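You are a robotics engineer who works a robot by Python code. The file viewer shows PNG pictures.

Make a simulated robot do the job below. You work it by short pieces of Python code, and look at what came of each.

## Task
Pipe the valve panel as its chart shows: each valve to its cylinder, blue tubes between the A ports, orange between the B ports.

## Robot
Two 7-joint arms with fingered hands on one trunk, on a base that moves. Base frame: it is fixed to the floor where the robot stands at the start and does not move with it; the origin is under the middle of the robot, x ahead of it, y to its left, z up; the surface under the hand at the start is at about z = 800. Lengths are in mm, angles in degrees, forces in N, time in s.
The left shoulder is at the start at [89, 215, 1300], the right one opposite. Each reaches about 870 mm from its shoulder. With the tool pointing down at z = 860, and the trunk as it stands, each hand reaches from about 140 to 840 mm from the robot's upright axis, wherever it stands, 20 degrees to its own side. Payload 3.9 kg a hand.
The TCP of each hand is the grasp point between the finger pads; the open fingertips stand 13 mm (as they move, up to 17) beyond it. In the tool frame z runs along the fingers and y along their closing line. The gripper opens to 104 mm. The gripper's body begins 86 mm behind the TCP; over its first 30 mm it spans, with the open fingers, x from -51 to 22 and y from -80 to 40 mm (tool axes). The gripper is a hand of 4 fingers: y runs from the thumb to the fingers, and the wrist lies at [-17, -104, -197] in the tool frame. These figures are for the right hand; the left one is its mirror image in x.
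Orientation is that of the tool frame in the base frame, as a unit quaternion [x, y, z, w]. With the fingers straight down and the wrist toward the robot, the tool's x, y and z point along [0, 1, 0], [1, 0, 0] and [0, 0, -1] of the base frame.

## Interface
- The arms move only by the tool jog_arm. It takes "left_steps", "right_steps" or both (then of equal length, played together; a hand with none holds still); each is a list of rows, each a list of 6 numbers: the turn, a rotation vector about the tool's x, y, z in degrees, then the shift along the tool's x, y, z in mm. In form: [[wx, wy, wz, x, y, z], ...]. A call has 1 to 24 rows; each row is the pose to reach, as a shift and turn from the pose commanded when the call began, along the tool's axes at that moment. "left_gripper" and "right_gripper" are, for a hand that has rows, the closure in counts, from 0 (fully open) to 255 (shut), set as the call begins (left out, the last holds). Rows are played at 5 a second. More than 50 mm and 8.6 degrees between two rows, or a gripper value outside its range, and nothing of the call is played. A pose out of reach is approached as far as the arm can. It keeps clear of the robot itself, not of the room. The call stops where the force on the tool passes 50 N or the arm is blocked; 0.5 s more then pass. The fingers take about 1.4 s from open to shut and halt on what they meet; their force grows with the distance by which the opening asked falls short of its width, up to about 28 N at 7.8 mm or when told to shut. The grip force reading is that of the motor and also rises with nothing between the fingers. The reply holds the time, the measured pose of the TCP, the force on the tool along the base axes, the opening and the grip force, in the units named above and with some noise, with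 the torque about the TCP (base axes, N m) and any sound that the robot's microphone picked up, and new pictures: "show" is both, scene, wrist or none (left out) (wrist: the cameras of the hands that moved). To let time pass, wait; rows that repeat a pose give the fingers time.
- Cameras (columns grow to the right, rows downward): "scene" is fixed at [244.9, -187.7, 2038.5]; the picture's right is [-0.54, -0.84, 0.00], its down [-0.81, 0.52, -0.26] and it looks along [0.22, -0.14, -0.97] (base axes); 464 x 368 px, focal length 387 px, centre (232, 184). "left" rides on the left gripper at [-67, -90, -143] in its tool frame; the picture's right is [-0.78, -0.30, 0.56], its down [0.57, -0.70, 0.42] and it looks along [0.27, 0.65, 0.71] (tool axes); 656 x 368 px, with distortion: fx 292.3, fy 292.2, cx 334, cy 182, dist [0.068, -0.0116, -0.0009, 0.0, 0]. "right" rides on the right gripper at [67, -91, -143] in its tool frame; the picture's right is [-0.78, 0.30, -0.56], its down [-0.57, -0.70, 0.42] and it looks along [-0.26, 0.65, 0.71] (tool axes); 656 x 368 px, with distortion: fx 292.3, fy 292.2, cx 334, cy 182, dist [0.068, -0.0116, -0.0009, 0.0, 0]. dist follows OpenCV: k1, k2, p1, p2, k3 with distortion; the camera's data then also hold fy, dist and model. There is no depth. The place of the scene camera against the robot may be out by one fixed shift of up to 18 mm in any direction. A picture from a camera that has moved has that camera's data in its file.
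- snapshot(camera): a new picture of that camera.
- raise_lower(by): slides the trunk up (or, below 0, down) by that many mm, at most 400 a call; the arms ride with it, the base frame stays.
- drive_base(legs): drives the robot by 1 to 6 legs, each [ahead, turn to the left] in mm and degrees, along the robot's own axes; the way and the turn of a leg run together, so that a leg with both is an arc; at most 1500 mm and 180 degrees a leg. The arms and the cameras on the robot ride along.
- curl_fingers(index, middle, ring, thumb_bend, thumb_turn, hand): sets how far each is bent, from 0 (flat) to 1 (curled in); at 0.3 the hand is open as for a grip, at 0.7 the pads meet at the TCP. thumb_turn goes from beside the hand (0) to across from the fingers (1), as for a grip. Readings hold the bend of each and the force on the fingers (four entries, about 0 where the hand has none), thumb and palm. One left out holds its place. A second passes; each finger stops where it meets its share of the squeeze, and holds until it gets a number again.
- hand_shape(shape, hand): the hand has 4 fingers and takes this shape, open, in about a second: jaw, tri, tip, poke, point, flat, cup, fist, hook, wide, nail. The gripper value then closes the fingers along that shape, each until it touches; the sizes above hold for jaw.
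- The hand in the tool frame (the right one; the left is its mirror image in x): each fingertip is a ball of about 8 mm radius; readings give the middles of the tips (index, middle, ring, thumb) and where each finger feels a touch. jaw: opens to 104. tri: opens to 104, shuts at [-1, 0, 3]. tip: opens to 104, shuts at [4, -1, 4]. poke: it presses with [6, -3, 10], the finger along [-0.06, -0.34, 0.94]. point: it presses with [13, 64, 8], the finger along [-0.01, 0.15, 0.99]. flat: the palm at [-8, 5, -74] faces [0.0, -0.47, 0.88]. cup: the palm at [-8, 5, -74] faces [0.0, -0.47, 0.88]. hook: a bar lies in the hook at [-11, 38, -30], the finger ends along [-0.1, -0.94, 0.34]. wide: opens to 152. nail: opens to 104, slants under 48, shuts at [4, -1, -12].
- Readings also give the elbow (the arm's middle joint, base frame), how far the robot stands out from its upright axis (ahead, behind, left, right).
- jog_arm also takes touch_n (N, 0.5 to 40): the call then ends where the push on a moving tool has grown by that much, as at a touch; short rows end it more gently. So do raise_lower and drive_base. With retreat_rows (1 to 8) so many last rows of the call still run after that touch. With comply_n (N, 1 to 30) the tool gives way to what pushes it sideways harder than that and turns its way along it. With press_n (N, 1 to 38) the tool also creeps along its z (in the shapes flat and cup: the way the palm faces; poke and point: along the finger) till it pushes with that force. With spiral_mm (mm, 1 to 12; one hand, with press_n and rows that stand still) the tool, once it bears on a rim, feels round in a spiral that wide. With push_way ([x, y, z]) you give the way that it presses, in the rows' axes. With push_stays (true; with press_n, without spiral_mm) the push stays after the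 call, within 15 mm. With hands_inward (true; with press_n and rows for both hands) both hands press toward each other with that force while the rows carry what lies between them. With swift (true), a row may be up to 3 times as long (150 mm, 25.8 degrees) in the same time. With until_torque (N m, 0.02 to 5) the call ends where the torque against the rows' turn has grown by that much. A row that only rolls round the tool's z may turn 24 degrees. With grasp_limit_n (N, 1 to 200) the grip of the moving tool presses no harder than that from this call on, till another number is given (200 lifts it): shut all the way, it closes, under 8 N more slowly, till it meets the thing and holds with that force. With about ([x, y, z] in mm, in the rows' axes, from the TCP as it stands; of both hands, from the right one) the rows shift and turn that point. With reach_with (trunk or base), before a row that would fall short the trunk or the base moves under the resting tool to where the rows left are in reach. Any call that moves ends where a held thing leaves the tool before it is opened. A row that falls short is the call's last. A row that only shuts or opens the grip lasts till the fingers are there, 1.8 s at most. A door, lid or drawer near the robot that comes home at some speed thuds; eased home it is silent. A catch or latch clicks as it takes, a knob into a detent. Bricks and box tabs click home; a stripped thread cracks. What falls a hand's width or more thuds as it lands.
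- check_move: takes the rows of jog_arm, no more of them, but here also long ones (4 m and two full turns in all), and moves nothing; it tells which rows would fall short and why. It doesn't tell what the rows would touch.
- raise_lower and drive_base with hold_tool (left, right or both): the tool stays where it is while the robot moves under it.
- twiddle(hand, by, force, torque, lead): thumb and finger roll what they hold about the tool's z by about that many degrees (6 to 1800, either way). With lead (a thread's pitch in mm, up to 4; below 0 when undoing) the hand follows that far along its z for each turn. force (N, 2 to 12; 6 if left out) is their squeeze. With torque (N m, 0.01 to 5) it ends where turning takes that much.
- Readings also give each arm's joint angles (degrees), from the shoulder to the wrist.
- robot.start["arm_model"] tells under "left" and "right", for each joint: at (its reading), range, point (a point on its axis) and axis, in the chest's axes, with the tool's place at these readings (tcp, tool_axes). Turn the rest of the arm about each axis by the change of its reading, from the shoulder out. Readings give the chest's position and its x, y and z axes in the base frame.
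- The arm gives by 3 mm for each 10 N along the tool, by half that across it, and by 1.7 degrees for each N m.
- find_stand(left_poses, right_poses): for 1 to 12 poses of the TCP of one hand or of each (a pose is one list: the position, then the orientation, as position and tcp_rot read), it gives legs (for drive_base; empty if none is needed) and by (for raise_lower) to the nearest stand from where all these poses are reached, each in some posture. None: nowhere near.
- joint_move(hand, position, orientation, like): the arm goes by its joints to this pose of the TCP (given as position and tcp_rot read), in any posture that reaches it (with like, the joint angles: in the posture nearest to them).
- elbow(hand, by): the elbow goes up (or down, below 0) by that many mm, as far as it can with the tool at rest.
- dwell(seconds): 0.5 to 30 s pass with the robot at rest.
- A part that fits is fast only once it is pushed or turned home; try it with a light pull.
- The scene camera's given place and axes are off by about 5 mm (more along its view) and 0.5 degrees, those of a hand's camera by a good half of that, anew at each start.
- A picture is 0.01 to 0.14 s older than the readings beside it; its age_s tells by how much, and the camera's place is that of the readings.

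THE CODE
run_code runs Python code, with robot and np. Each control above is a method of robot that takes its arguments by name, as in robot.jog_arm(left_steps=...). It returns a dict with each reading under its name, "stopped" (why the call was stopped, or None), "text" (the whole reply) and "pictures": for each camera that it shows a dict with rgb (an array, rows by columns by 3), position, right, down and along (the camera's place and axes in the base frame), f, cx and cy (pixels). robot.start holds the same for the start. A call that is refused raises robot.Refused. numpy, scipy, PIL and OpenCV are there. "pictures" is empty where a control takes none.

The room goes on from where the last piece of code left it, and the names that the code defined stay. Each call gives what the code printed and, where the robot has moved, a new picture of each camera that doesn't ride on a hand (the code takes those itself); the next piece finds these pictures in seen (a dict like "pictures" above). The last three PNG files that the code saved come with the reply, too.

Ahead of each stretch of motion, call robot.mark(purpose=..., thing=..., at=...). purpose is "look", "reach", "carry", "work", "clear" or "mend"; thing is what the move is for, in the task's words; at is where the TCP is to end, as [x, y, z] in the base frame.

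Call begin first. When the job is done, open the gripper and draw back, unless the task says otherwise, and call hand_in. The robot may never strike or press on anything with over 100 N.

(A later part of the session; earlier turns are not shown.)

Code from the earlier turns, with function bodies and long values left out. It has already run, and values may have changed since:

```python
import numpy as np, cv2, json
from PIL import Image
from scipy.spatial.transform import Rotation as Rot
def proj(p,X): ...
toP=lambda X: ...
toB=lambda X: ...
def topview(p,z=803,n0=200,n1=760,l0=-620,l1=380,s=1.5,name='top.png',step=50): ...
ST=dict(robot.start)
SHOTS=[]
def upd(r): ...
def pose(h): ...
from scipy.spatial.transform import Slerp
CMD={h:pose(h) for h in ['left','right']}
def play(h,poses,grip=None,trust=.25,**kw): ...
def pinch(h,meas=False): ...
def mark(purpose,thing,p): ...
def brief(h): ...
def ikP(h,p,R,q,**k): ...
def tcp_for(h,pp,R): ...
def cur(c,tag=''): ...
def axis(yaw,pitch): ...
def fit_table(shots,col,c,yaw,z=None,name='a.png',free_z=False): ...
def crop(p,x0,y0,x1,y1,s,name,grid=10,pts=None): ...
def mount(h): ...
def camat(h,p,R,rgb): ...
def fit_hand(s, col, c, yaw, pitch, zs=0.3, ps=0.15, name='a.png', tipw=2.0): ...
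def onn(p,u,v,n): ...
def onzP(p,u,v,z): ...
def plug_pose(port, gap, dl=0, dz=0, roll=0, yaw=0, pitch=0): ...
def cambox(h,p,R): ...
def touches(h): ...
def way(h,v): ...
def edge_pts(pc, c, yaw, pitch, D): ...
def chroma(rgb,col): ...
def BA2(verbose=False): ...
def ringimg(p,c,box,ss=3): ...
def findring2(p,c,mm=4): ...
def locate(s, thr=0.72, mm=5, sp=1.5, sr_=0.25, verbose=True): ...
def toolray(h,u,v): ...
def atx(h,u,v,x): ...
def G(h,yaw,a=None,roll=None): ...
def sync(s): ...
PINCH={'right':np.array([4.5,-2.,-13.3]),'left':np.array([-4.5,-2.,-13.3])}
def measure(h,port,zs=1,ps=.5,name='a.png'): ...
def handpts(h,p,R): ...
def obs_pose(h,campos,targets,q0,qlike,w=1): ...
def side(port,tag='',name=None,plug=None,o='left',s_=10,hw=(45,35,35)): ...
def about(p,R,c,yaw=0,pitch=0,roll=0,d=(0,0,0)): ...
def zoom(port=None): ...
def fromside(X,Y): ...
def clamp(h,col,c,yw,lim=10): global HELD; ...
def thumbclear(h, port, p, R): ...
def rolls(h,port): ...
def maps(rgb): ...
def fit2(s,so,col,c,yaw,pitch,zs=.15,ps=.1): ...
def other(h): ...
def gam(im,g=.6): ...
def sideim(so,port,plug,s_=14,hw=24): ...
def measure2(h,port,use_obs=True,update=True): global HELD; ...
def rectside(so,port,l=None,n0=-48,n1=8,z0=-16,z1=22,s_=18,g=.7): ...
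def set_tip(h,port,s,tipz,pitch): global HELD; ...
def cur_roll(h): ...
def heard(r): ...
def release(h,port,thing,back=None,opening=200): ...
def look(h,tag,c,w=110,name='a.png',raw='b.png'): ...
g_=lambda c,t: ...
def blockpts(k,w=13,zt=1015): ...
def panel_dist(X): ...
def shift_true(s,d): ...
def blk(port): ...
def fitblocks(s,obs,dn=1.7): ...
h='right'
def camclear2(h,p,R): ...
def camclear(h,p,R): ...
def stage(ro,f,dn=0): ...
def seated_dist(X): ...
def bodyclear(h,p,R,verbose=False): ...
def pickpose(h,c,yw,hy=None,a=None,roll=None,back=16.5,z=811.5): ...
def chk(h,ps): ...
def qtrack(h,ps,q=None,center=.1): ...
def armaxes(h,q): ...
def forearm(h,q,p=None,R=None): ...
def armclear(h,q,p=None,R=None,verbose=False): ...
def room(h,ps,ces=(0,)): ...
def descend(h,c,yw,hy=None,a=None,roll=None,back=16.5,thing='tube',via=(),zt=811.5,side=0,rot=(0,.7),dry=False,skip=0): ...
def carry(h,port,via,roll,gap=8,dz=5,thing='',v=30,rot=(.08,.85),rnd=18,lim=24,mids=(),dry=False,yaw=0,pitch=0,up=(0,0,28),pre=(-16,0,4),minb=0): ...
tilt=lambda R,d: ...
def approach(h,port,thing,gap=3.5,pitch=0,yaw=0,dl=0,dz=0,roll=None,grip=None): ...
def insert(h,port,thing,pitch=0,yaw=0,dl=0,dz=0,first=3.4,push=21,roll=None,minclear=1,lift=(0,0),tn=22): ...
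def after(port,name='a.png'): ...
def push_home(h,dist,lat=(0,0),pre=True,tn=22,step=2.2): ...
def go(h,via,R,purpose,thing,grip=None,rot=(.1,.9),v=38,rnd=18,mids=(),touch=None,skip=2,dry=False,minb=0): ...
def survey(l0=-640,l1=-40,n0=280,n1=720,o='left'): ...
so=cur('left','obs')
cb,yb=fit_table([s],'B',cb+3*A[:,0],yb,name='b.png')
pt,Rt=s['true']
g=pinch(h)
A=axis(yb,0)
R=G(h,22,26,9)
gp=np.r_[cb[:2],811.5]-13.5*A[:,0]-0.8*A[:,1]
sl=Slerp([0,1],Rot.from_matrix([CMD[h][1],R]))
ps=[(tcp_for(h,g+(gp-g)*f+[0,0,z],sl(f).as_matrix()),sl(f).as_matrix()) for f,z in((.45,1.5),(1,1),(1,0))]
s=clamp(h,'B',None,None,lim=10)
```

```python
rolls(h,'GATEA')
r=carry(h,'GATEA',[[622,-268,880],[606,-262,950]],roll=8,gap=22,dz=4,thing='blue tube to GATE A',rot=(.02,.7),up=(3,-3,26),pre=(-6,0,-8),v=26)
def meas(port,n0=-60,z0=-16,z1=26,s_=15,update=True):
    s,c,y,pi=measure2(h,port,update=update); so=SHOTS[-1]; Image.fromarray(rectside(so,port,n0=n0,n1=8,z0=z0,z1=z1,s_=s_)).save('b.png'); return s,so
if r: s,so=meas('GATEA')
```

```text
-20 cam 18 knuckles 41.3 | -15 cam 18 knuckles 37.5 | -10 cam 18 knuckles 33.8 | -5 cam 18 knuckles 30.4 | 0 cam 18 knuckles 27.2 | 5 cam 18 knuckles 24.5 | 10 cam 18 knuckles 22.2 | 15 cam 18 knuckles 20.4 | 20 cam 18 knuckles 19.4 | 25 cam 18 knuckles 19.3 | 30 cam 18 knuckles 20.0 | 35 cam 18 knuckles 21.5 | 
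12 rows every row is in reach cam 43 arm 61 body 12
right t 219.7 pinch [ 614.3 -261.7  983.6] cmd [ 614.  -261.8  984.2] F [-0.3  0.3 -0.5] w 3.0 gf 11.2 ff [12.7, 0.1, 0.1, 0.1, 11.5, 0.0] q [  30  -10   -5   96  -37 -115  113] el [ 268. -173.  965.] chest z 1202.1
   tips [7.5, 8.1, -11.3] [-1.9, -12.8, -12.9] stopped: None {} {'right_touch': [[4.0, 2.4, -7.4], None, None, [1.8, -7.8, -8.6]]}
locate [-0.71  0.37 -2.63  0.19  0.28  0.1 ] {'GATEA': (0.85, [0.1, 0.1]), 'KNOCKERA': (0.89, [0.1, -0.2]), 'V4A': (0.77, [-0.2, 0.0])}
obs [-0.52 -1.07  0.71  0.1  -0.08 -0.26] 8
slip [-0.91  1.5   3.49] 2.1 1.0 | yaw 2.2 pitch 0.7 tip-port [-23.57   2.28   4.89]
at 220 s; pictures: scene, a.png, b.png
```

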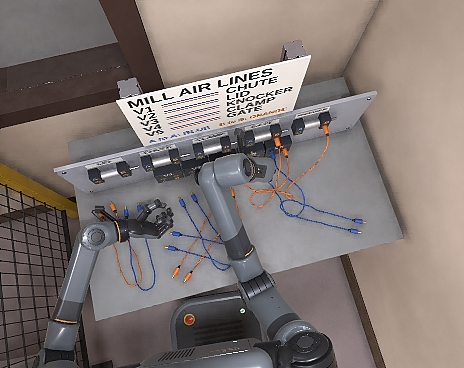

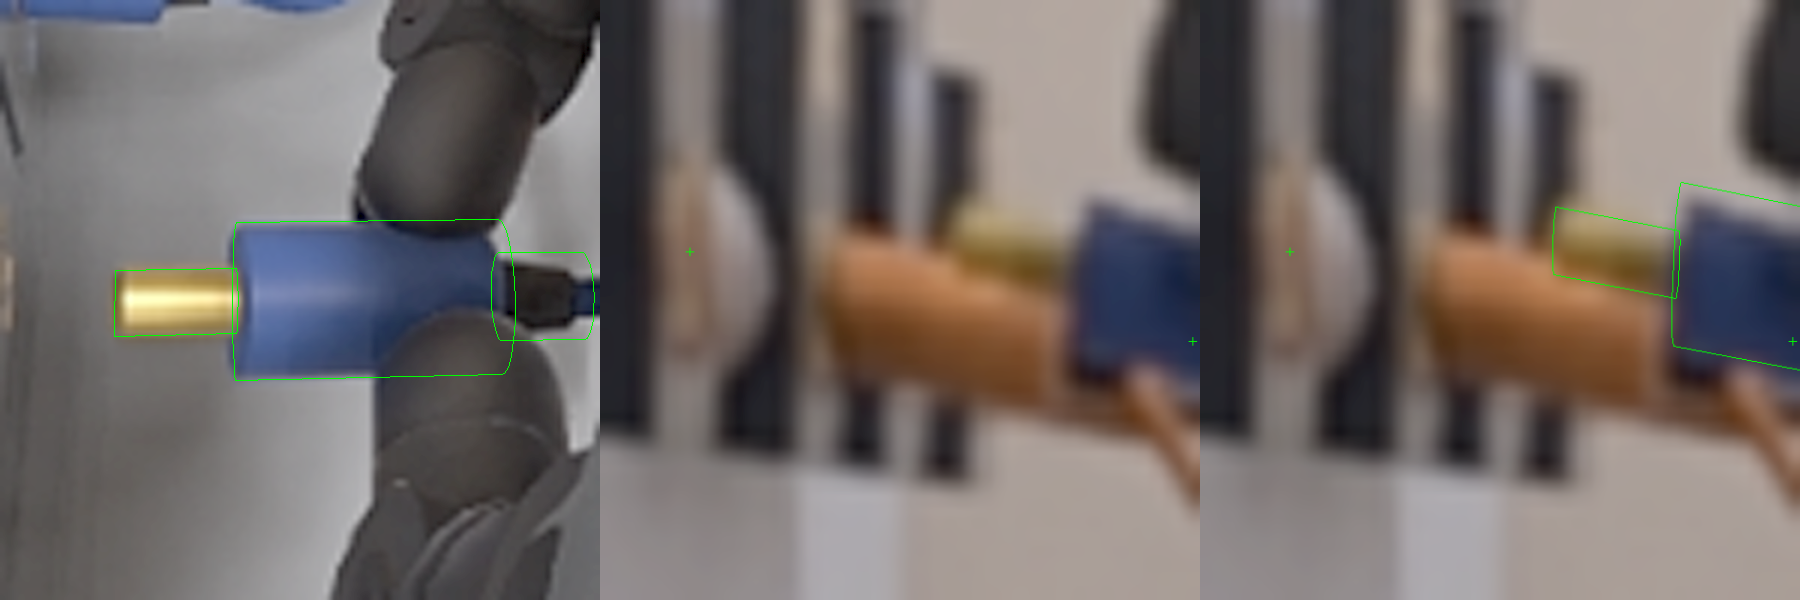

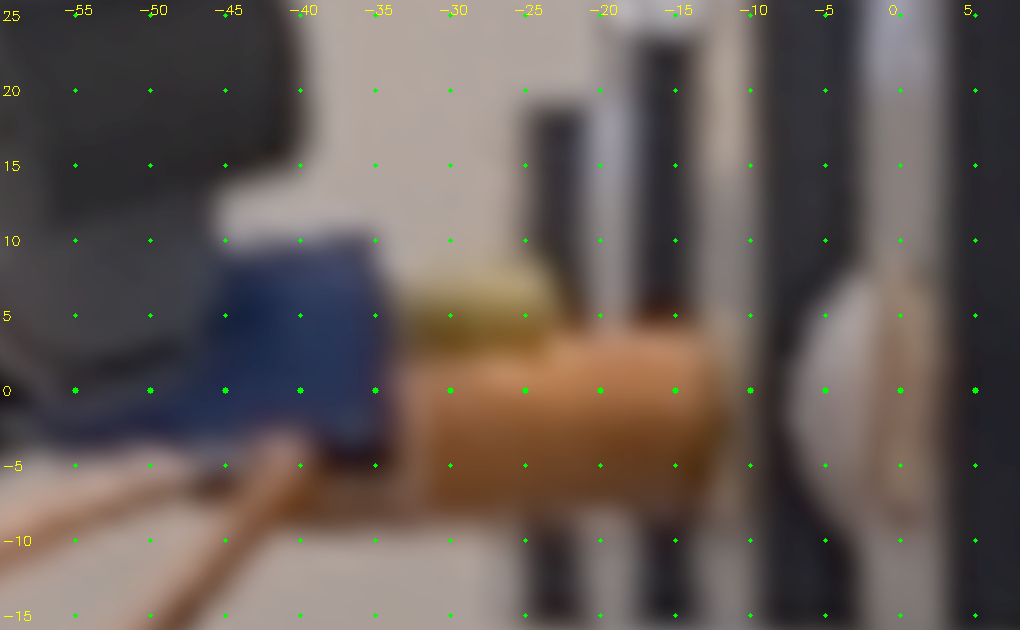

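```python
set_tip(h,'GATEA',s,5.0,4.0)
for ro in(14,20,26,32):
    x=[plug_pose('GATEA',g_,roll=ro,yaw=-1) for g_ in(14,5,-20)]; Q=qtrack(h,x,center=0); print(ro,chk(h,x)[:60],Q[:,5].round(),Q[:,7].round(),end=' '); bodyclear(h,*plug_pose('GATEA',-14,roll=ro,yaw=-1),True)
```

```text
tip-port [-23.55   2.26   5.  ] yaw 2.5 pitch 4.0 pinch in plug axes [-18.7  -2.1   1.7] d [ 0.83 -0.39  0.4 ]
14 right hand would fall short: row 1, 2 (row 1: the arm would  [-114. -114. -112.] [5. 0. 0.] plugs iPIP 21 | panel thIP 4 | bench rPIP 168 | cam-plugs 183 cam-panel 1 wrist [ 601. -197. 1173.]
20 right hand would fall short: row 1, 2, 3, 4 (row 1: the arm  [-114. -114. -112.] [7. 0. 0.] plugs iPIP 20 | panel thIP 3 | bench iDIP 166 | cam-plugs 176 cam-panel 1 wrist [ 601. -218. 1179.]
26 right hand would fall short: row 1, 2, 3, 4 (row 1: the arm  [-114. -114. -113.] [10.  3.  0.] plugs iP 17 | panel thIP 2 | bench iDIP 163 | cam-plugs 168 cam-panel 1 wrist [ 601. -239. 1182.]
32 right hand would fall short: row 1, 2, 3, 4 (row 1: the arm  [-114. -114. -113.] [25. 17.  0.] plugs iP 14 | panel thIP 1 | bench iPIP 160 | cam-plugs 160 cam-panel 2 wrist [ 600. -261. 1183.]
at 220 s; pictures: scene
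```

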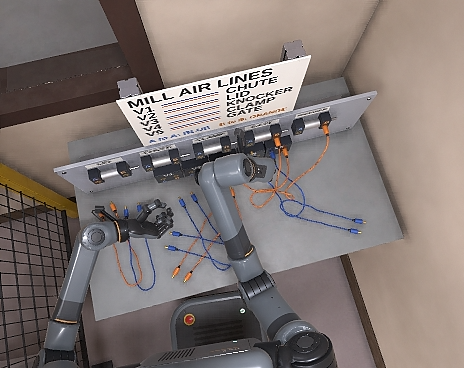

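```python
qn=np.array(ST['right_joint angles'])
for up in(0,50,90,130):
    out=[]
    for port in('GATEA','CLAMPB','CLAMPA','KNOCKERA'):
        p_,R_=plug_pose(port,22,roll=10); q,e=ikP(h,p_-[0,0,up],R_,qn,it=60,center=.1); p2,_=plug_pose(port,-20,roll=10); q2,e2=ikP(h,p2-[0,0,up],R_,q,it=60,center=.1)
        out.append('%s j2 %.0f j6 %.0f j4 %.0f e %.0f'%(port,q[1],q[5],q2[3],max(e,e2)))
    for nm,c,yw in(('O2',(604,-137),0),('B5',(340,-560),-112),('B3',(503,40),65)):
        p_,R_=pickpose(h,np.array(c,float),yw,a=26,roll=11); q,e=ikP(h,p_-[0,0,up],R_,qn,it=80,center=.1); out.append('%s j2 %.0f j6 %.0f j4 %.0f e %.0f'%(nm,q[1],q[5],q[3],e))
    ql,el=ikP('left',CMD['left'][0]-[0,0,up],CMD['left'][1],np.array(ST['left_joint angles']),it=60,center=0)
    print(up,' | '.join(out),'left',ql.round(),round(el))
```

```text
0 GATEA j2 -18 j6 -114 j4 80 e 0 | CLAMPB j2 -22 j6 -114 j4 77 e 20 | CLAMPA j2 -22 j6 -114 j4 71 e 58 | KNOCKERA j2 -8 j6 -106 j4 77 e 0 | O2 j2 -12 j6 -97 j4 83 e 0 | B5 j2 -11 j6 -96 j4 76 e 0 | B3 j2 5 j6 -79 j4 106 e 0 left [  5.  37. -17. 100. -83.  63. -35.] 0
50 GATEA j2 -14 j6 -111 j4 79 e 0 | CLAMPB j2 -18 j6 -114 j4 76 e 0 | CLAMPA j2 -22 j6 -114 j4 69 e 13 | KNOCKERA j2 -5 j6 -103 j4 75 e 0 | O2 j2 -11 j6 -90 j4 75 e 0 | B5 j2 -9 j6 -93 j4 69 e 0 | B3 j2 5 j6 -71 j4 99 e 0 left [  4.  34. -19.  94. -83.  62. -43.] 0
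90 GATEA j2 -12 j6 -107 j4 76 e 0 | CLAMPB j2 -16 j6 -110 j4 73 e 0 | CLAMPA j2 -20 j6 -112 j4 66 e 0 | KNOCKERA j2 -4 j6 -99 j4 73 e 0 | O2 j2 -10 j6 -85 j4 68 e 0 | B5 j2 -7 j6 -89 j4 61 e 8 | B3 j2 5 j6 -64 j4 92 e 0 left [  3.  31. -21.  88. -82.  61. -49.] 0
130 GATEA j2 -11 j6 -102 j4 73 e 0 | CLAMPB j2 -14 j6 -105 j4 70 e 0 | CLAMPA j2 -18 j6 -107 j4 63 e 0 | KNOCKERA j2 -2 j6 -95 j4 70 e 0 | O2 j2 -10 j6 -80 j4 60 e 0 | B5 j2 -4 j6 -84 j4 52 e 27 | B3 j2 4 j6 -58 j4 84 e 0 left [  3.  28. -22.  81. -81.  61. -56.] 0
at 220 s; pictures: none, as the robot has not moved
```

```python
pl0=pose('left'); pr0=pose(h); mark('carry','blue tube to GATE A',CMD[h][0])
r=upd(robot.raise_lower(by=80,hold_tool='both')); brief(h); print([l for l in r['text'].split('\n') if not l.startswith(('left_','right_'))])
for hh,p_ in(('left',pl0),('right',pr0)):
    pm,Rm=pose(hh); print(hh,(pm-p_[0]).round(1),np.degrees(Rot.from_matrix(Rm@p_[1].T).as_rotvec()).round(2))
print(ST['left_joint angles'])
CMD[h]=pose(h)
s,so=meas('GATEA',update=False)
sc=cur('scene','s'); Image.fromarray(gam(topview(sc['p'],z=805,l0=-640,l1=-40,n0=260,n1=720,s=2,name=None,step=50),.8)).save('c.png')
```

```text
right t 220.7 pinch [ 613.7 -262.7  984. ] cmd [ 613.3 -261.5  981.6] F [ 0.6  0.2 -0.4] w 3.5 gf 11.0 ff [10.7, 0.1, 0.0, 0.1, 10.4, 0.0] q [  28  -10   -5   95  -37 -113  114] el [ 256. -170.  982.] chest z 1222.1
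   tips [7.8, 6.5, -12.1] [-1.2, -12.9, -13.5] stopped: None {} {'right_touch': [[4.5, 3.0, -8.6], None, None, [1.3, -8.2, -7.9]]}
['t: 220.7', 'right hand out of reach, approached as far as the arm can: row 1', 'trunk travel left (down, up): [-676.0, 264.0]', 'robot x, y, heading: [49.4, -9.3, -23.6]', 'stands out: [623.0, 235.0, 461.0, 294.0]', 'chest position: [50.8, -10.6, 1222.1]', 'chest axes: [[0.9142, -0.4052, -0.0004], [0.4052, 0.9142, -0.0001], [0.0004, 0.0, 1.0]]']
left [ 0.8  0.2 -0.2] [0. 0. 0.]
right [-0.5 -1.   0.4] [0. 0. 0.]
[4.2, 36.0, -18.3, 97.9, -82.7, 62.6, -38.2]
locate [ 0.    0.79 -2.12  0.17  0.05  0.04] {'GATEA': (0.87, [-0.0, 0.1]), 'KNOCKERA': (0.87, [0.0, -0.1])}
obs [-0.26 -1.32  0.14  0.14 -0.06 -0.25] 8
slip [ 0.18 -0.36  1.17] -2.0 0.5 | yaw 0.5 pitch 4.6 tip-port [-22.92   1.     6.6 ]
at 221 s; pictures: scene, a.png, b.png, c.png
```

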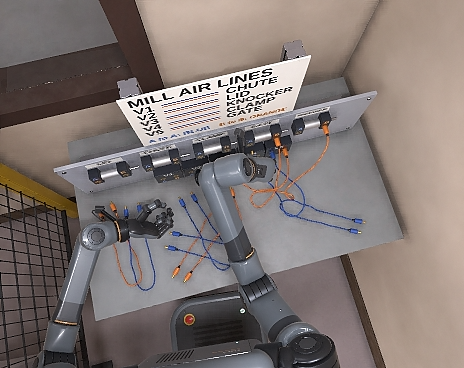

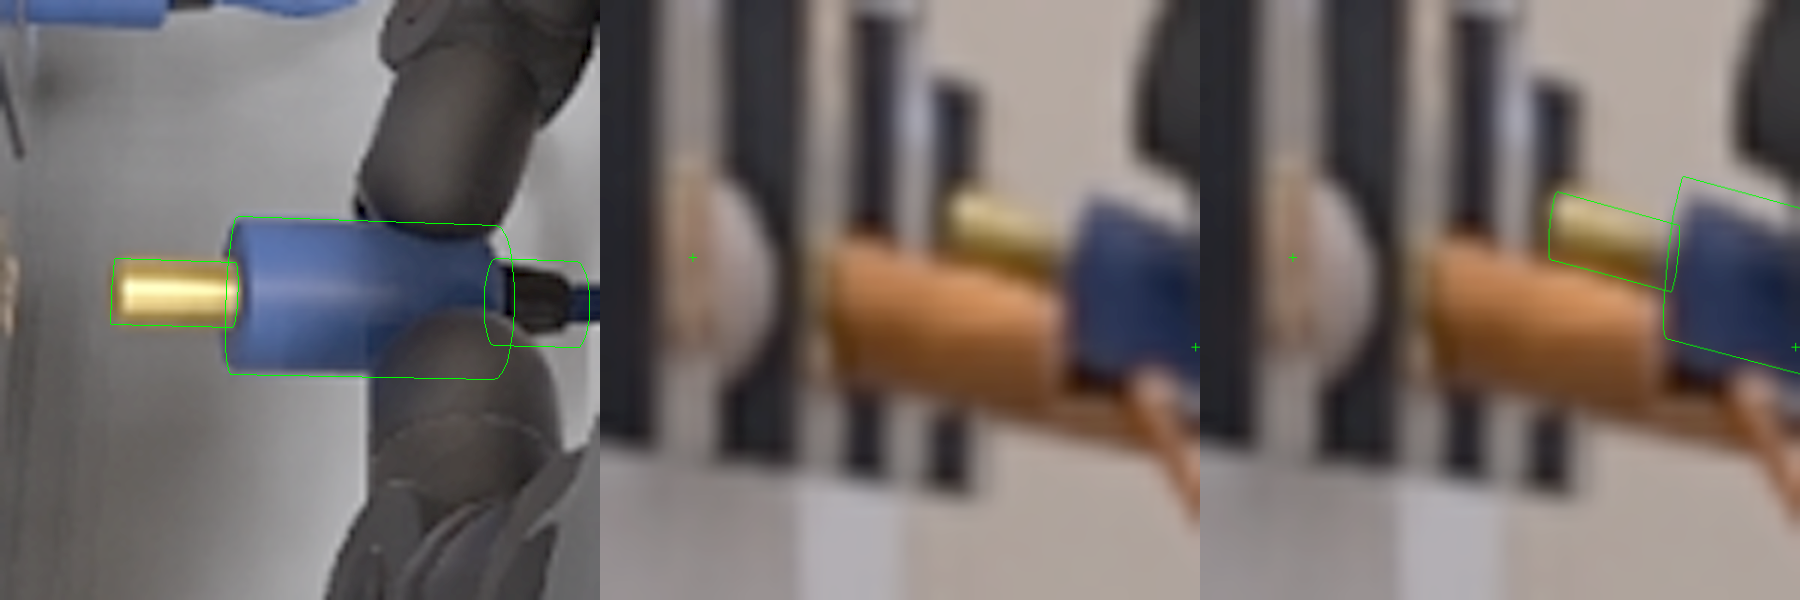

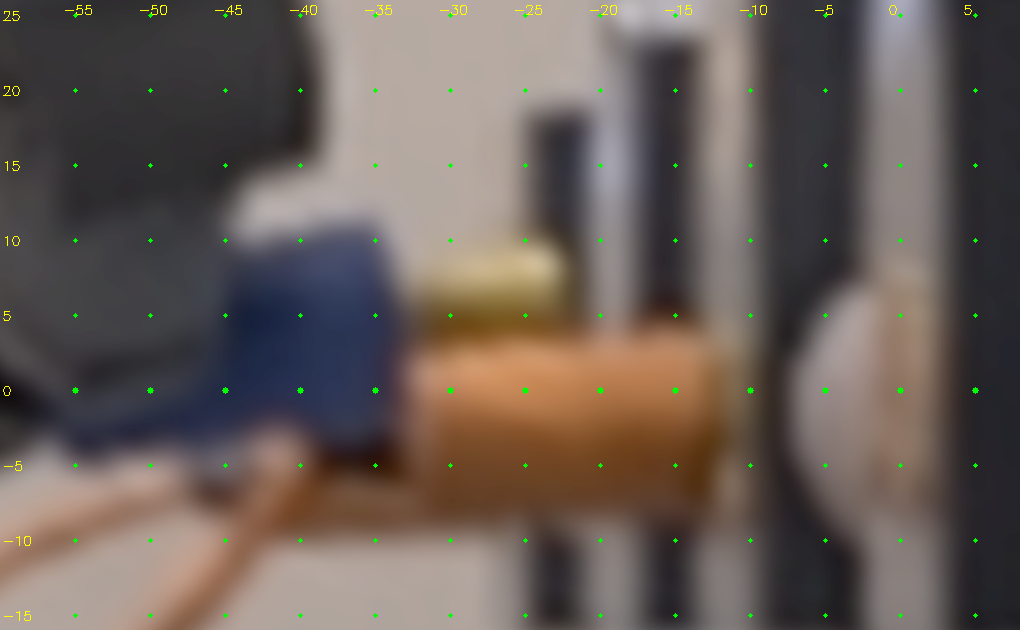

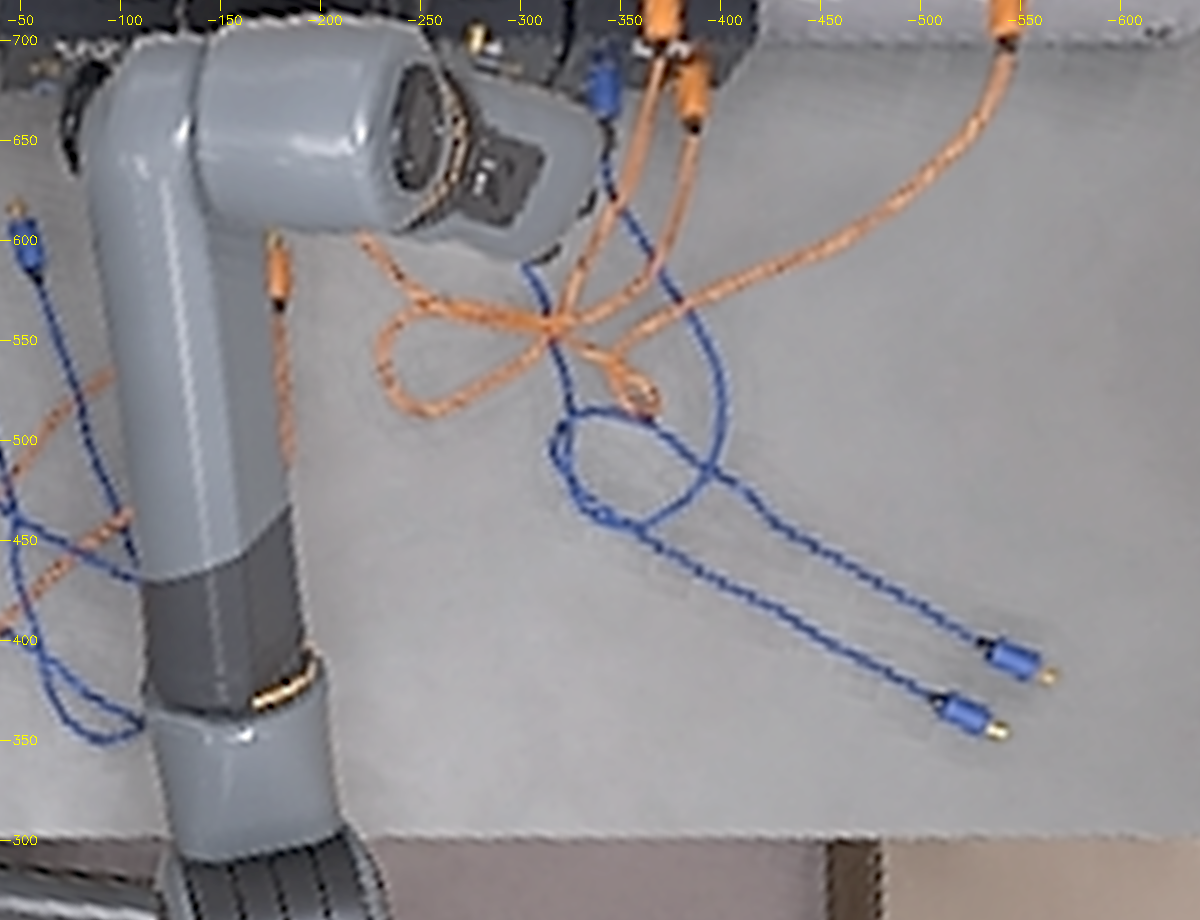

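```python
pl0=pose('left'); pr0=pose(h)
r=upd(robot.raise_lower(by=62,hold_tool='both')); brief(h); print([l for l in r['text'].split('\n') if not l.startswith(('left_','right_','chest a','stands'))])
for hh,p_ in(('left',pl0),('right',pr0)):
    pm,Rm=pose(hh); print(hh,(pm-p_[0]).round(1),np.degrees(Rot.from_matrix(Rm@p_[1].T).as_rotvec()).round(2))
CMD[h]=pose(h)
s,so=meas('GATEA',update=False)
```

```text
right t 221.3 pinch [ 613.3 -262.9  984.2] cmd [ 613.7 -262.7  984. ] F [-0.9  0.  -0.6] w 3.5 gf 11.6 ff [10.4, 0.0, 0.1, 0.1, 10.2, 0.0] q [  27  -10   -5   95  -37 -112  115] el [ 254. -172.  984.] chest z 1225.3
   tips [7.8, 6.5, -12.1] [-1.2, -12.9, -13.5] stopped: None {} {'right_touch': [[5.1, 3.1, -9.6], None, None, [-0.1, -8.4, -7.5]]}
['t: 221.3', 'right hand out of reach, approached as far as the arm can: row 1', 'trunk travel left (down, up): [-680.0, 260.0]', 'robot x, y, heading: [49.4, -9.3, -23.6]', 'chest position: [49.4, -10.5, 1225.3]']
left [-0.5 -0.2  0.1] [0. 0. 0.]
right [-0.4 -0.1  0.2] [-0.  -0.1 -0. ]
locate [ 0.06  0.75 -2.16  0.17  0.05  0.06] {'GATEA': (0.86, [-0.0, 0.1]), 'KNOCKERA': (0.88, [0.0, -0.1])}
obs [-0.61 -1.49  0.29  0.09 -0.08 -0.23] 8
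slip [ 0.13 -0.34  1.5 ] -2.8 0.8 | yaw -0.2 pitch 4.9 tip-port [-23.32   0.72   7.18]
at 222 s; pictures: scene, a.png, b.png
```

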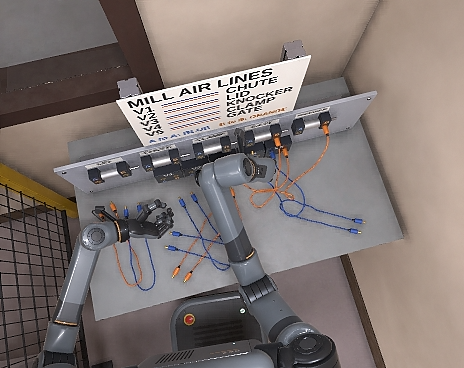

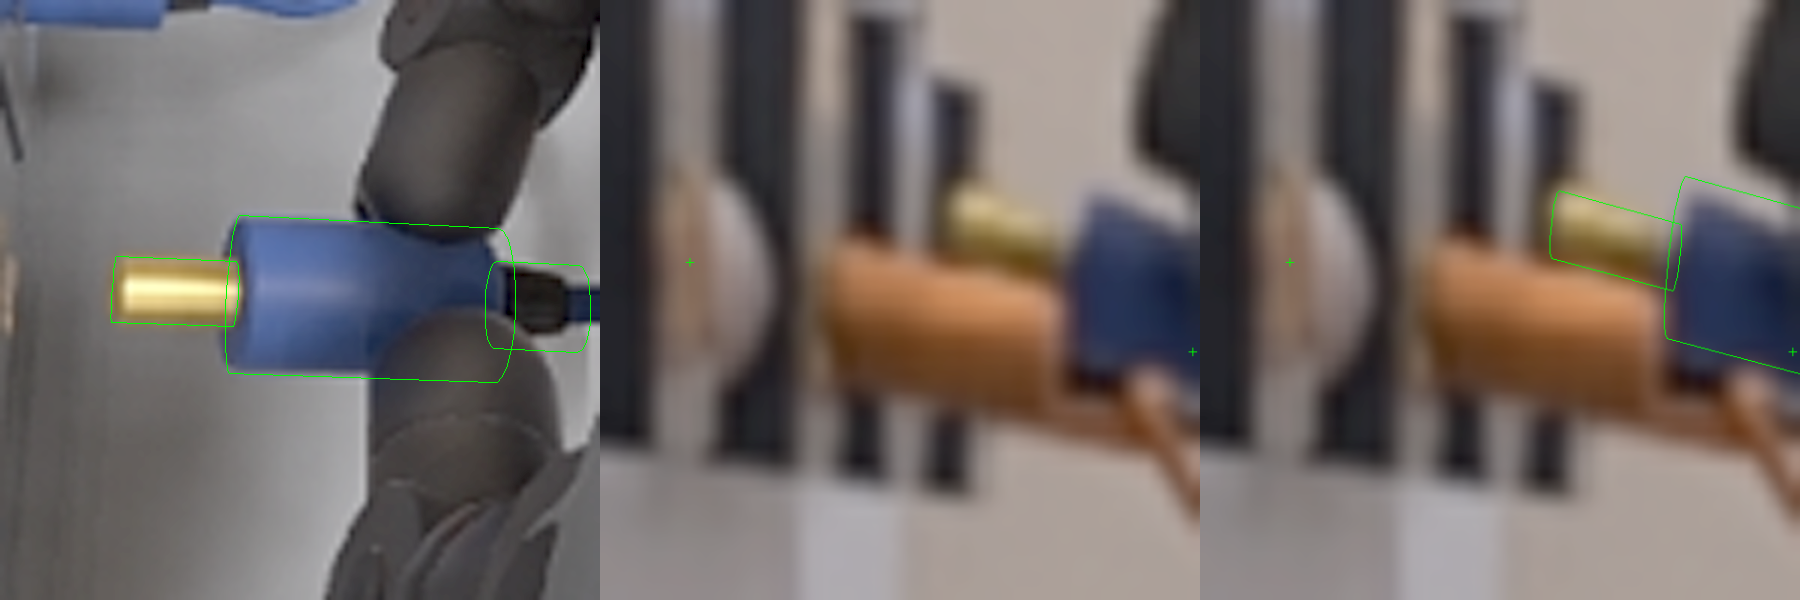

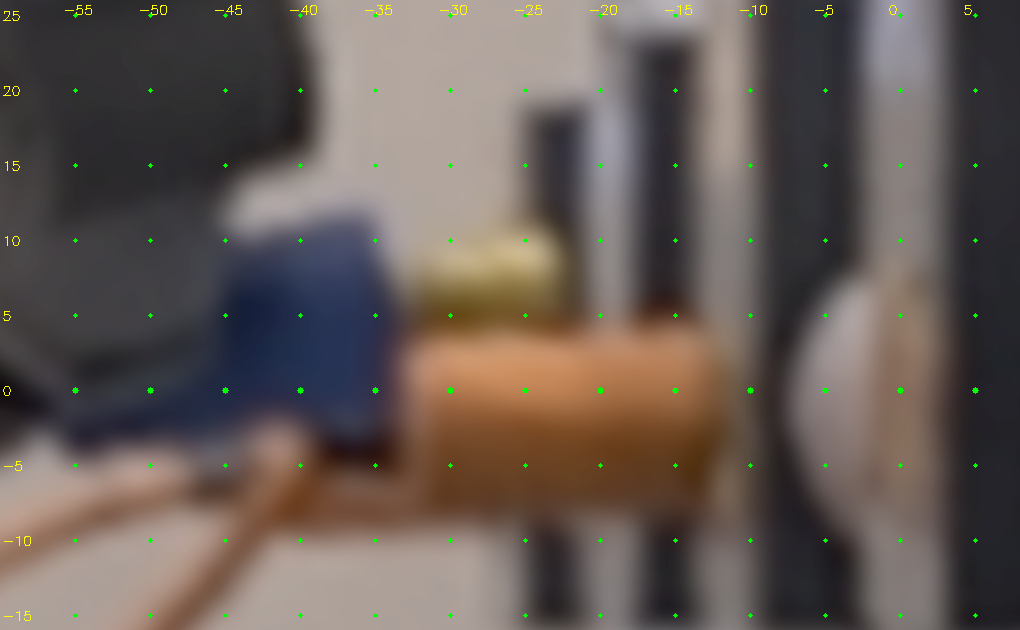

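```python
set_tip(h,'GATEA',s,7.5,7.5)
for ro in(-6,0,6,12):
  for pit in(5,):
    x=[plug_pose('GATEA',g_,roll=ro,yaw=-1,pitch=pit) for g_ in(18,12,5,-5,-20)]; Q=qtrack(h,x,center=0); print(ro,pit,chk(h,x)[:100],Q[:,5].round(),Q[:,1].round(),end=' '); bodyclear(h,*plug_pose('GATEA',-14,roll=ro,yaw=-1,pitch=pit),True)
print(cur_roll(h))
```

```text
tip-port [-23.44   0.84   7.5 ] yaw 0.9 pitch 7.5 pinch in plug axes [-18.7  -2.2   1.5] d [ 0.86 -0.38  0.34]
-6 5 every row is in reach [-113. -113. -112. -112. -111.] [-8. -8. -8. -8. -7.] plugs iPIP 30 | panel thM 5 | bench rPIP 170 | cam-plugs 204 cam-panel 5 wrist [ 597. -135. 1138.]
0 5 every row is in reach [-113. -113. -112. -112. -111.] [-9. -9. -9. -9. -8.] plugs iPIP 26 | panel thD 6 | bench rPIP 168 | cam-plugs 198 cam-panel 6 wrist [ 596. -153. 1150.]
6 5 every row is in reach [-113. -113. -113. -112. -111.] [-10. -10. -10.  -9.  -9.] plugs iPIP 22 | panel thD 6 | bench rPIP 167 | cam-plugs 192 cam-panel 7 wrist [ 594. -172. 1160.]
12 5 every row is in reach [-114. -114. -113. -113. -112.] [-11. -11. -11. -10. -10.] plugs iPIP 20 | panel thIP 6 | bench rPIP 165 | cam-plugs 185 cam-panel 7 wrist [ 593. -192. 1168.]
8.207240132137077
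at 222 s; pictures: scene
```

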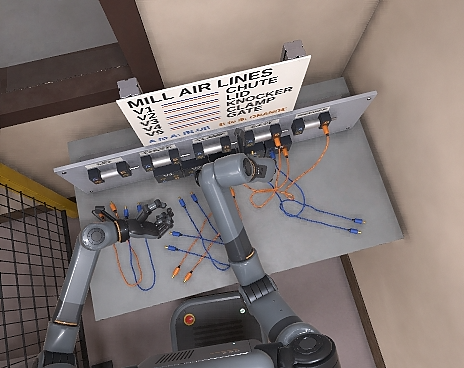

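```python
r=approach(h,'GATEA','blue tube to GATE A',gap=4,pitch=4.3,yaw=-.8,dz=-.5,roll=6,grip=27)
s,so=meas('GATEA',n0=-46,z0=-16,z1=20,s_=18,update=False)
Image.fromarray(gam(crop(s['p'],230,180,380,290,7,None,pts=proj(s['pk'],toB(np.array(blockpts('GATEA'))+[[1.7,0,0],[1.7,0,0],[0,0,0],[0,0,0]]))))).save('c.png')
```

```text
right t 222.7 pinch [ 634.  -263.1  975.5] cmd [ 632.7 -262.   975.5] F [-0.4  1.  -0.4] w 3.3 gf 12.3 ff [11.6, 0.0, 0.0, 0.0, 11.2, 0.1] q [  32   -6   -8   88  -32 -115  120] el [ 278. -189.  996.] chest z 1227.2
   tips [7.8, 6.5, -12.1] [-1.5, -12.8, -13.7] stopped: None {} {'right_touch': [[5.2, 3.1, -9.6], None, None, [1.2, -7.9, -8.3]]}
locate [0. 0. 0. 0. 0. 0.] {}
obs [-0.48 -1.42  0.65  0.25 -0.05 -0.29] 7
slip [-0.44  0.04 -0.77] 1.0 0.3 | yaw 0.2 pitch 4.6 tip-port [-4.43  0.29 -1.52]
at 223 s; pictures: scene, a.png, b.png, c.png
```

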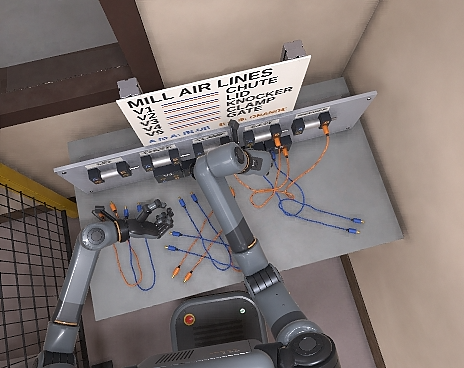

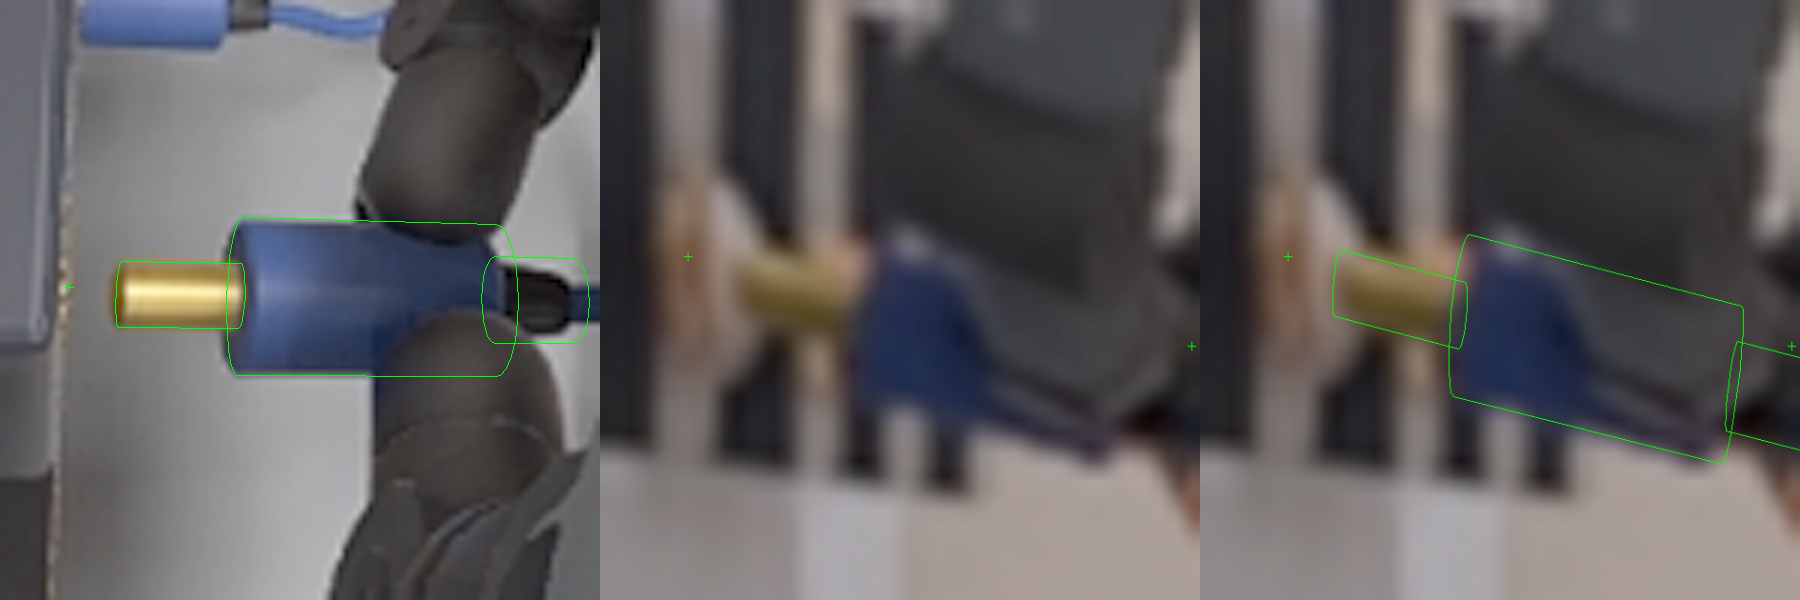

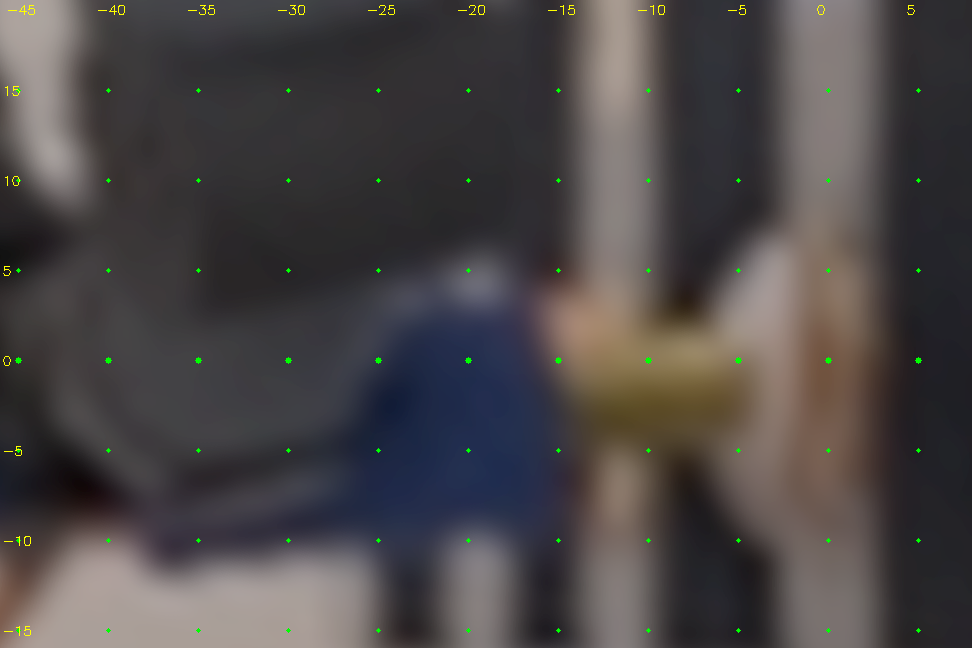

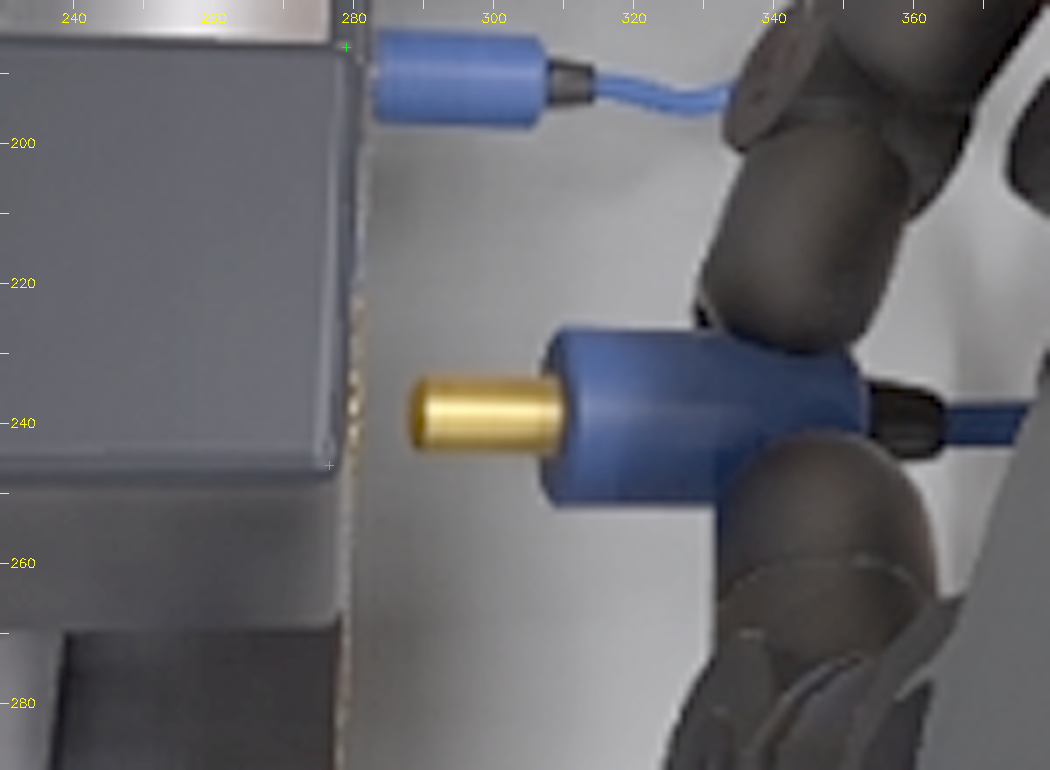

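```python
def feed(h,port,thing,gap,d=(0,0),depth=3.6,lift=(0,0)):
    p,R=CMD[h]; o=np.array([0,d[0],d[1]]); mark('work',thing,p+[gap+11,d[0],d[1]])
    xs=np.linspace(0,gap+depth,int(np.ceil((gap+depth)/1.9))+1)[1:]
    ps=[(p+o+[x,0,0],R) for x in xs]
    r=play(h,ps,touch_n=5,trust=0); F=toP(ST[h+'_ft_force']); print('fed F',F.round(1),r['stopped'])
    if not r['stopped'] and np.any(lift):
        p,R=CMD[h]; r=play(h,[(p+np.array([.8,lift[0],lift[1]])*f,R) for f in(.5,1)],trust=0)
    brief(h); return r
r=feed(h,'GATEA','blue tube into GATE A',4.3,d=(-.5,.5),lift=(0,3.0)); s,so=after('GATEA')
```

```text
fed F [-2.9  0.4 -0.9] None
right t 225.2 pinch [ 642.4 -263.1  979.6] cmd [ 641.4 -262.5  979. ] F [-1.5  0.7 -1.9] w 1.3 gf 27.2 ff [23.2, 0.0, 0.1, 0.1, 23.3, 0.1] q [  33   -4   -9   86  -29 -115  122] el [ 285. -200. 1000.] chest z 1228.9
   tips [7.8, 6.5, -12.1] [-2.8, -11.7, -13.3] stopped: None {} {'right_touch': [[5.3, 3.1, -7.6], None, None, [0.1, -7.3, -6.2]]}
at 225 s; pictures: scene, a.png
```

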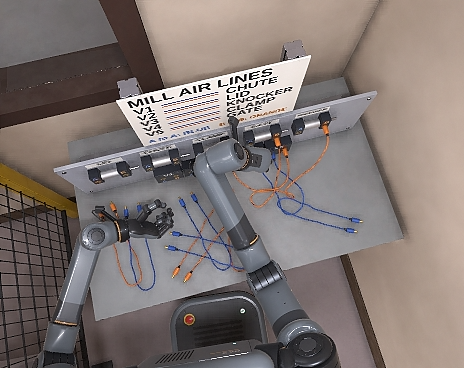

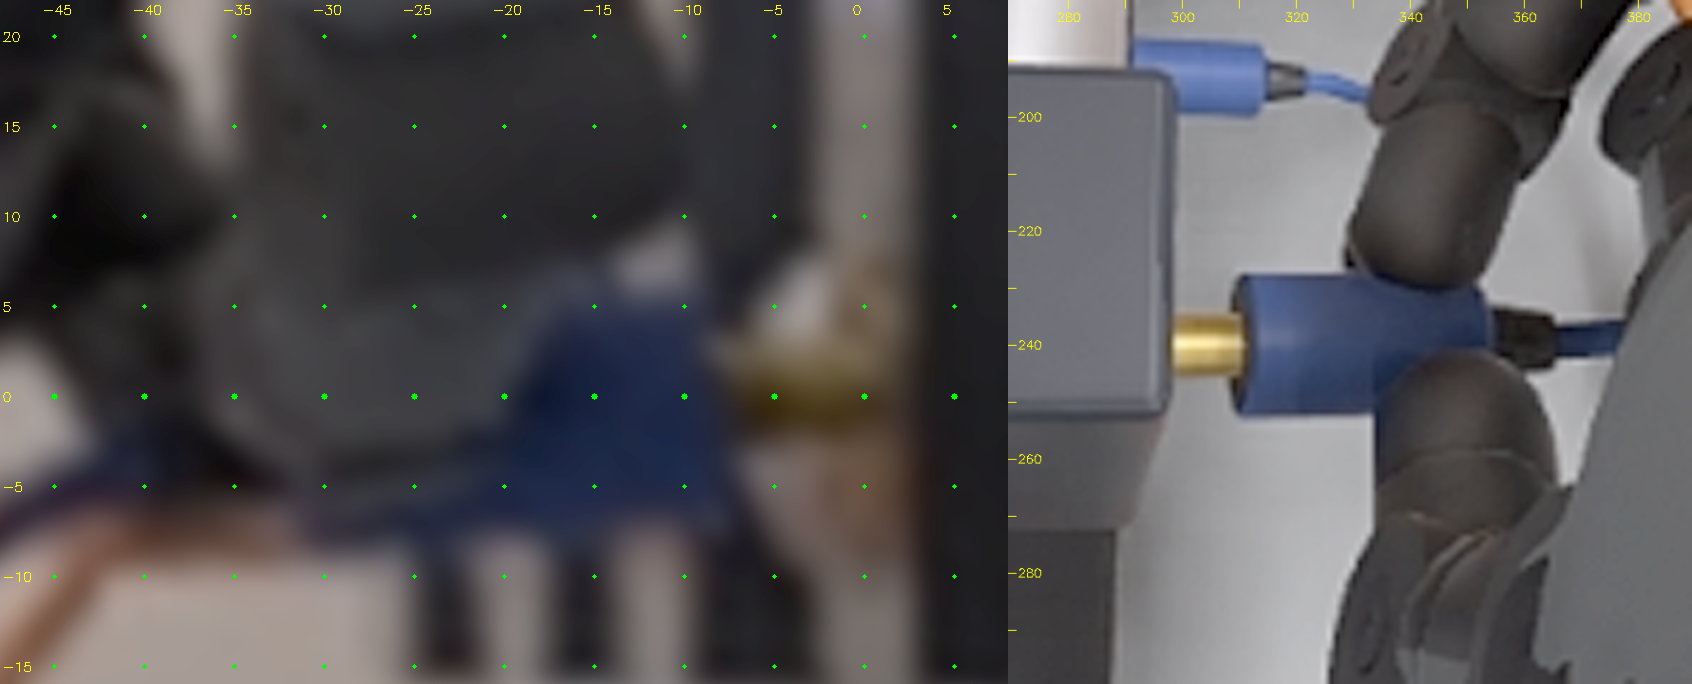

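```python
r=push_home(h,16,lat=(1.0,.4)); s,so=after('GATEA'); print((toP(ST['right_wrist_torque'])*1000).round())
```

```text
right t 227.3 pinch [ 651.5 -263.6  981.1] cmd [ 657.4 -261.5  979.4] F [-16.2  -0.9  -2.3] w 0.7 gf 27.2 ff [26.7, 0.0, 0.0, 0.1, 27.0, 0.1] q [  36   -2  -10   83  -26 -116  124] el [ 294. -208. 1008.] chest z 1228.0
   tips [7.8, 6.5, -12.1] [-5.2, -11.4, -14.3] stopped: None {'heard': 'snap'} {'right_touch': [[4.3, 2.8, -8.8], None, None, [-1.4, -6.9, -6.9]]}
HEARD snap moved [10.  -1.1  2.1]
[  6. -82. -40.]
at 227 s; pictures: scene, a.png
```

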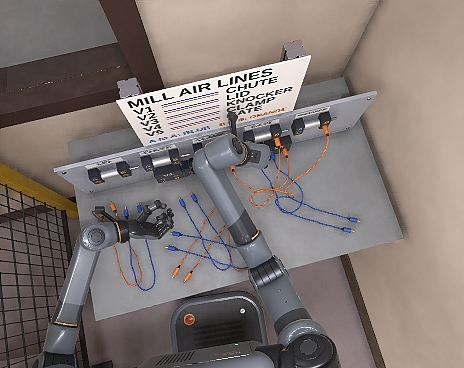

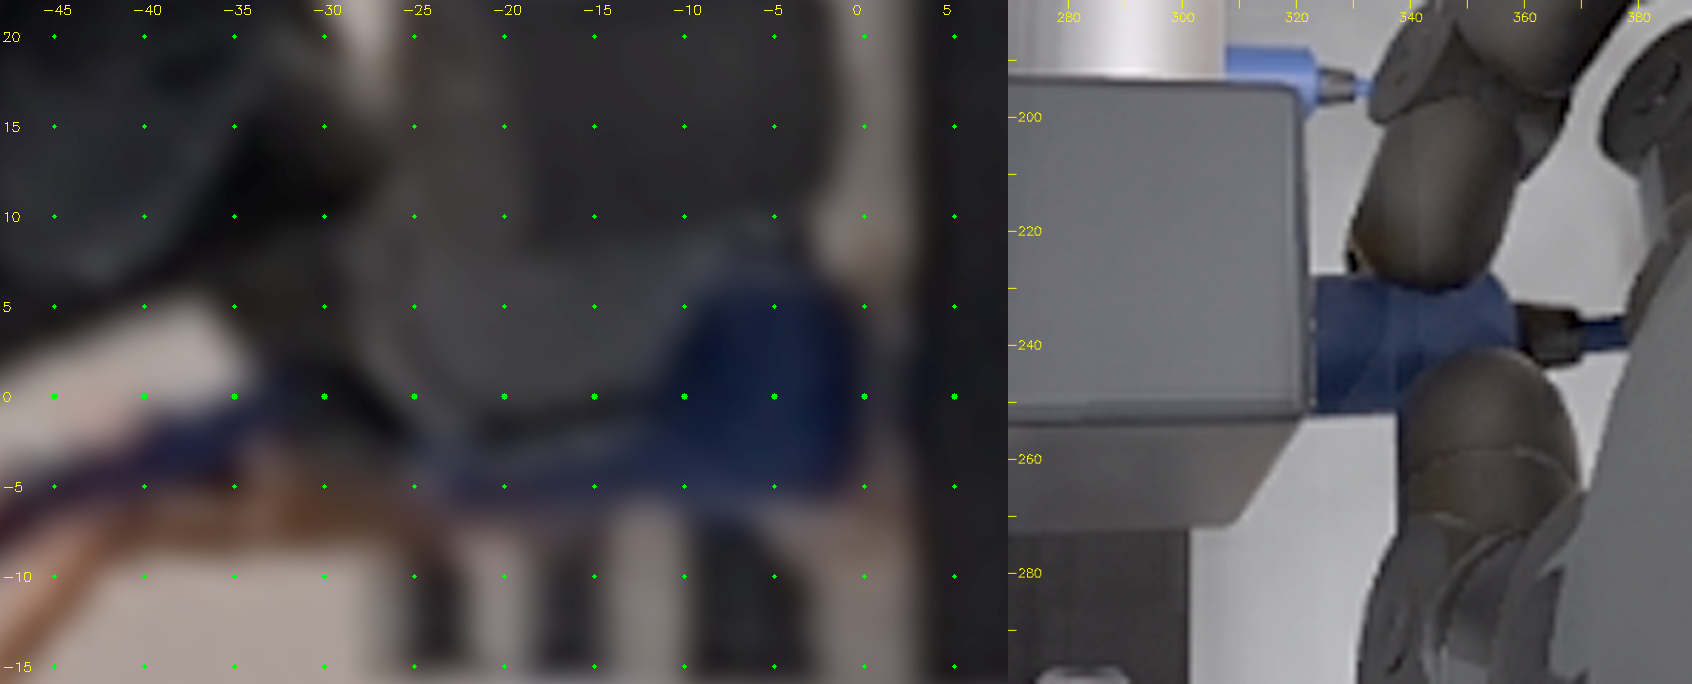

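```python
ok=release(h,'GATEA','blue tube at GATE A',back=7); print(ok)
if ok:
    p0,R0=CMD[h]; g=pinch(h)
    R=about(p0,R0,g,pitch=4,yaw=4)[1]
    r=go(h,[g+[-6,0,12],g+[-20,8,22]],R,'clear','blue tube at GATE A',v=14,rnd=4,rot=(0,1),skip=3)
    pm0=pose(h)[0]; r=upd(robot.raise_lower(by=62,hold_tool='left')); CMD[h]=(CMD[h][0]+[0,0,pose(h)[0][2]-pm0[2]],CMD[h][1]); brief(h); print([l for l in r['text'].split('\n') if 'reach' in l],(pose('left')[0]-CMD['left'][0]).round(1),ST['left_joint angles'])
    sc,so=survey(l0=-440,l1=160)
```

```text
right t 228.8 pinch [ 651.2 -262.2  980.7] cmd [ 647.4 -261.5  979.4] F [2.2 0.1 0.7] w 0.4 gf 20.4 ff [28.6, 0.0, 0.0, 0.1, 28.4, 0.0] q [  35   -3   -9   84  -28 -115  122] el [ 292. -204. 1004.] chest z 1225.4
   tips [7.8, 6.5, -12.1] [-2.6, -11.7, -13.6] stopped: None {} {'right_touch': [[5.1, 3.1, -9.6], None, None, [-0.6, -7.0, -7.2]]}
PULL [2.2 0.1 0.7]
True
5 rows every row is in reach cam 8 body 21 arm 61 (end 61) j6 -114..-114 j2min -7
right t 231.0 pinch [ 630.  -253.4 1001.1] cmd [ 629.2 -253.5 1001.3] F [ 0.6 -0.6  0.5] w 23.6 gf 0.1 ff [0.0, 0.0, 0.0, 0.0, 0.0, 0.0] q [  30   -3  -11   94  -29 -116  119] el [ 272. -202.  990.] chest z 1225.4
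   tips [8.8, 19.0, -11.6] [0.2, -21.6, -13.6] stopped: None {} {}
right t 232.5 pinch [ 629.2 -253.7 1063.1] cmd [ 629.2 -253.5 1063.3] F [ 0.4 -0.3 -0.4] w 23.6 gf 0.1 ff [0.0, 0.1, 0.0, 0.0, 0.0, 0.0] q [  31   -4  -11   94  -30 -116  118] el [ 272. -202. 1052.] chest z 1287.2
   tips [8.8, 19.0, -11.6] [0.2, -21.6, -13.6] stopped: None {} {}
[] [-0.5  0.  -2. ] [2.8, 31.9, -20.7, 88.8, -82.2, 61.2, -48.5]
at 232 s; pictures: scene, a.png, b.png
```

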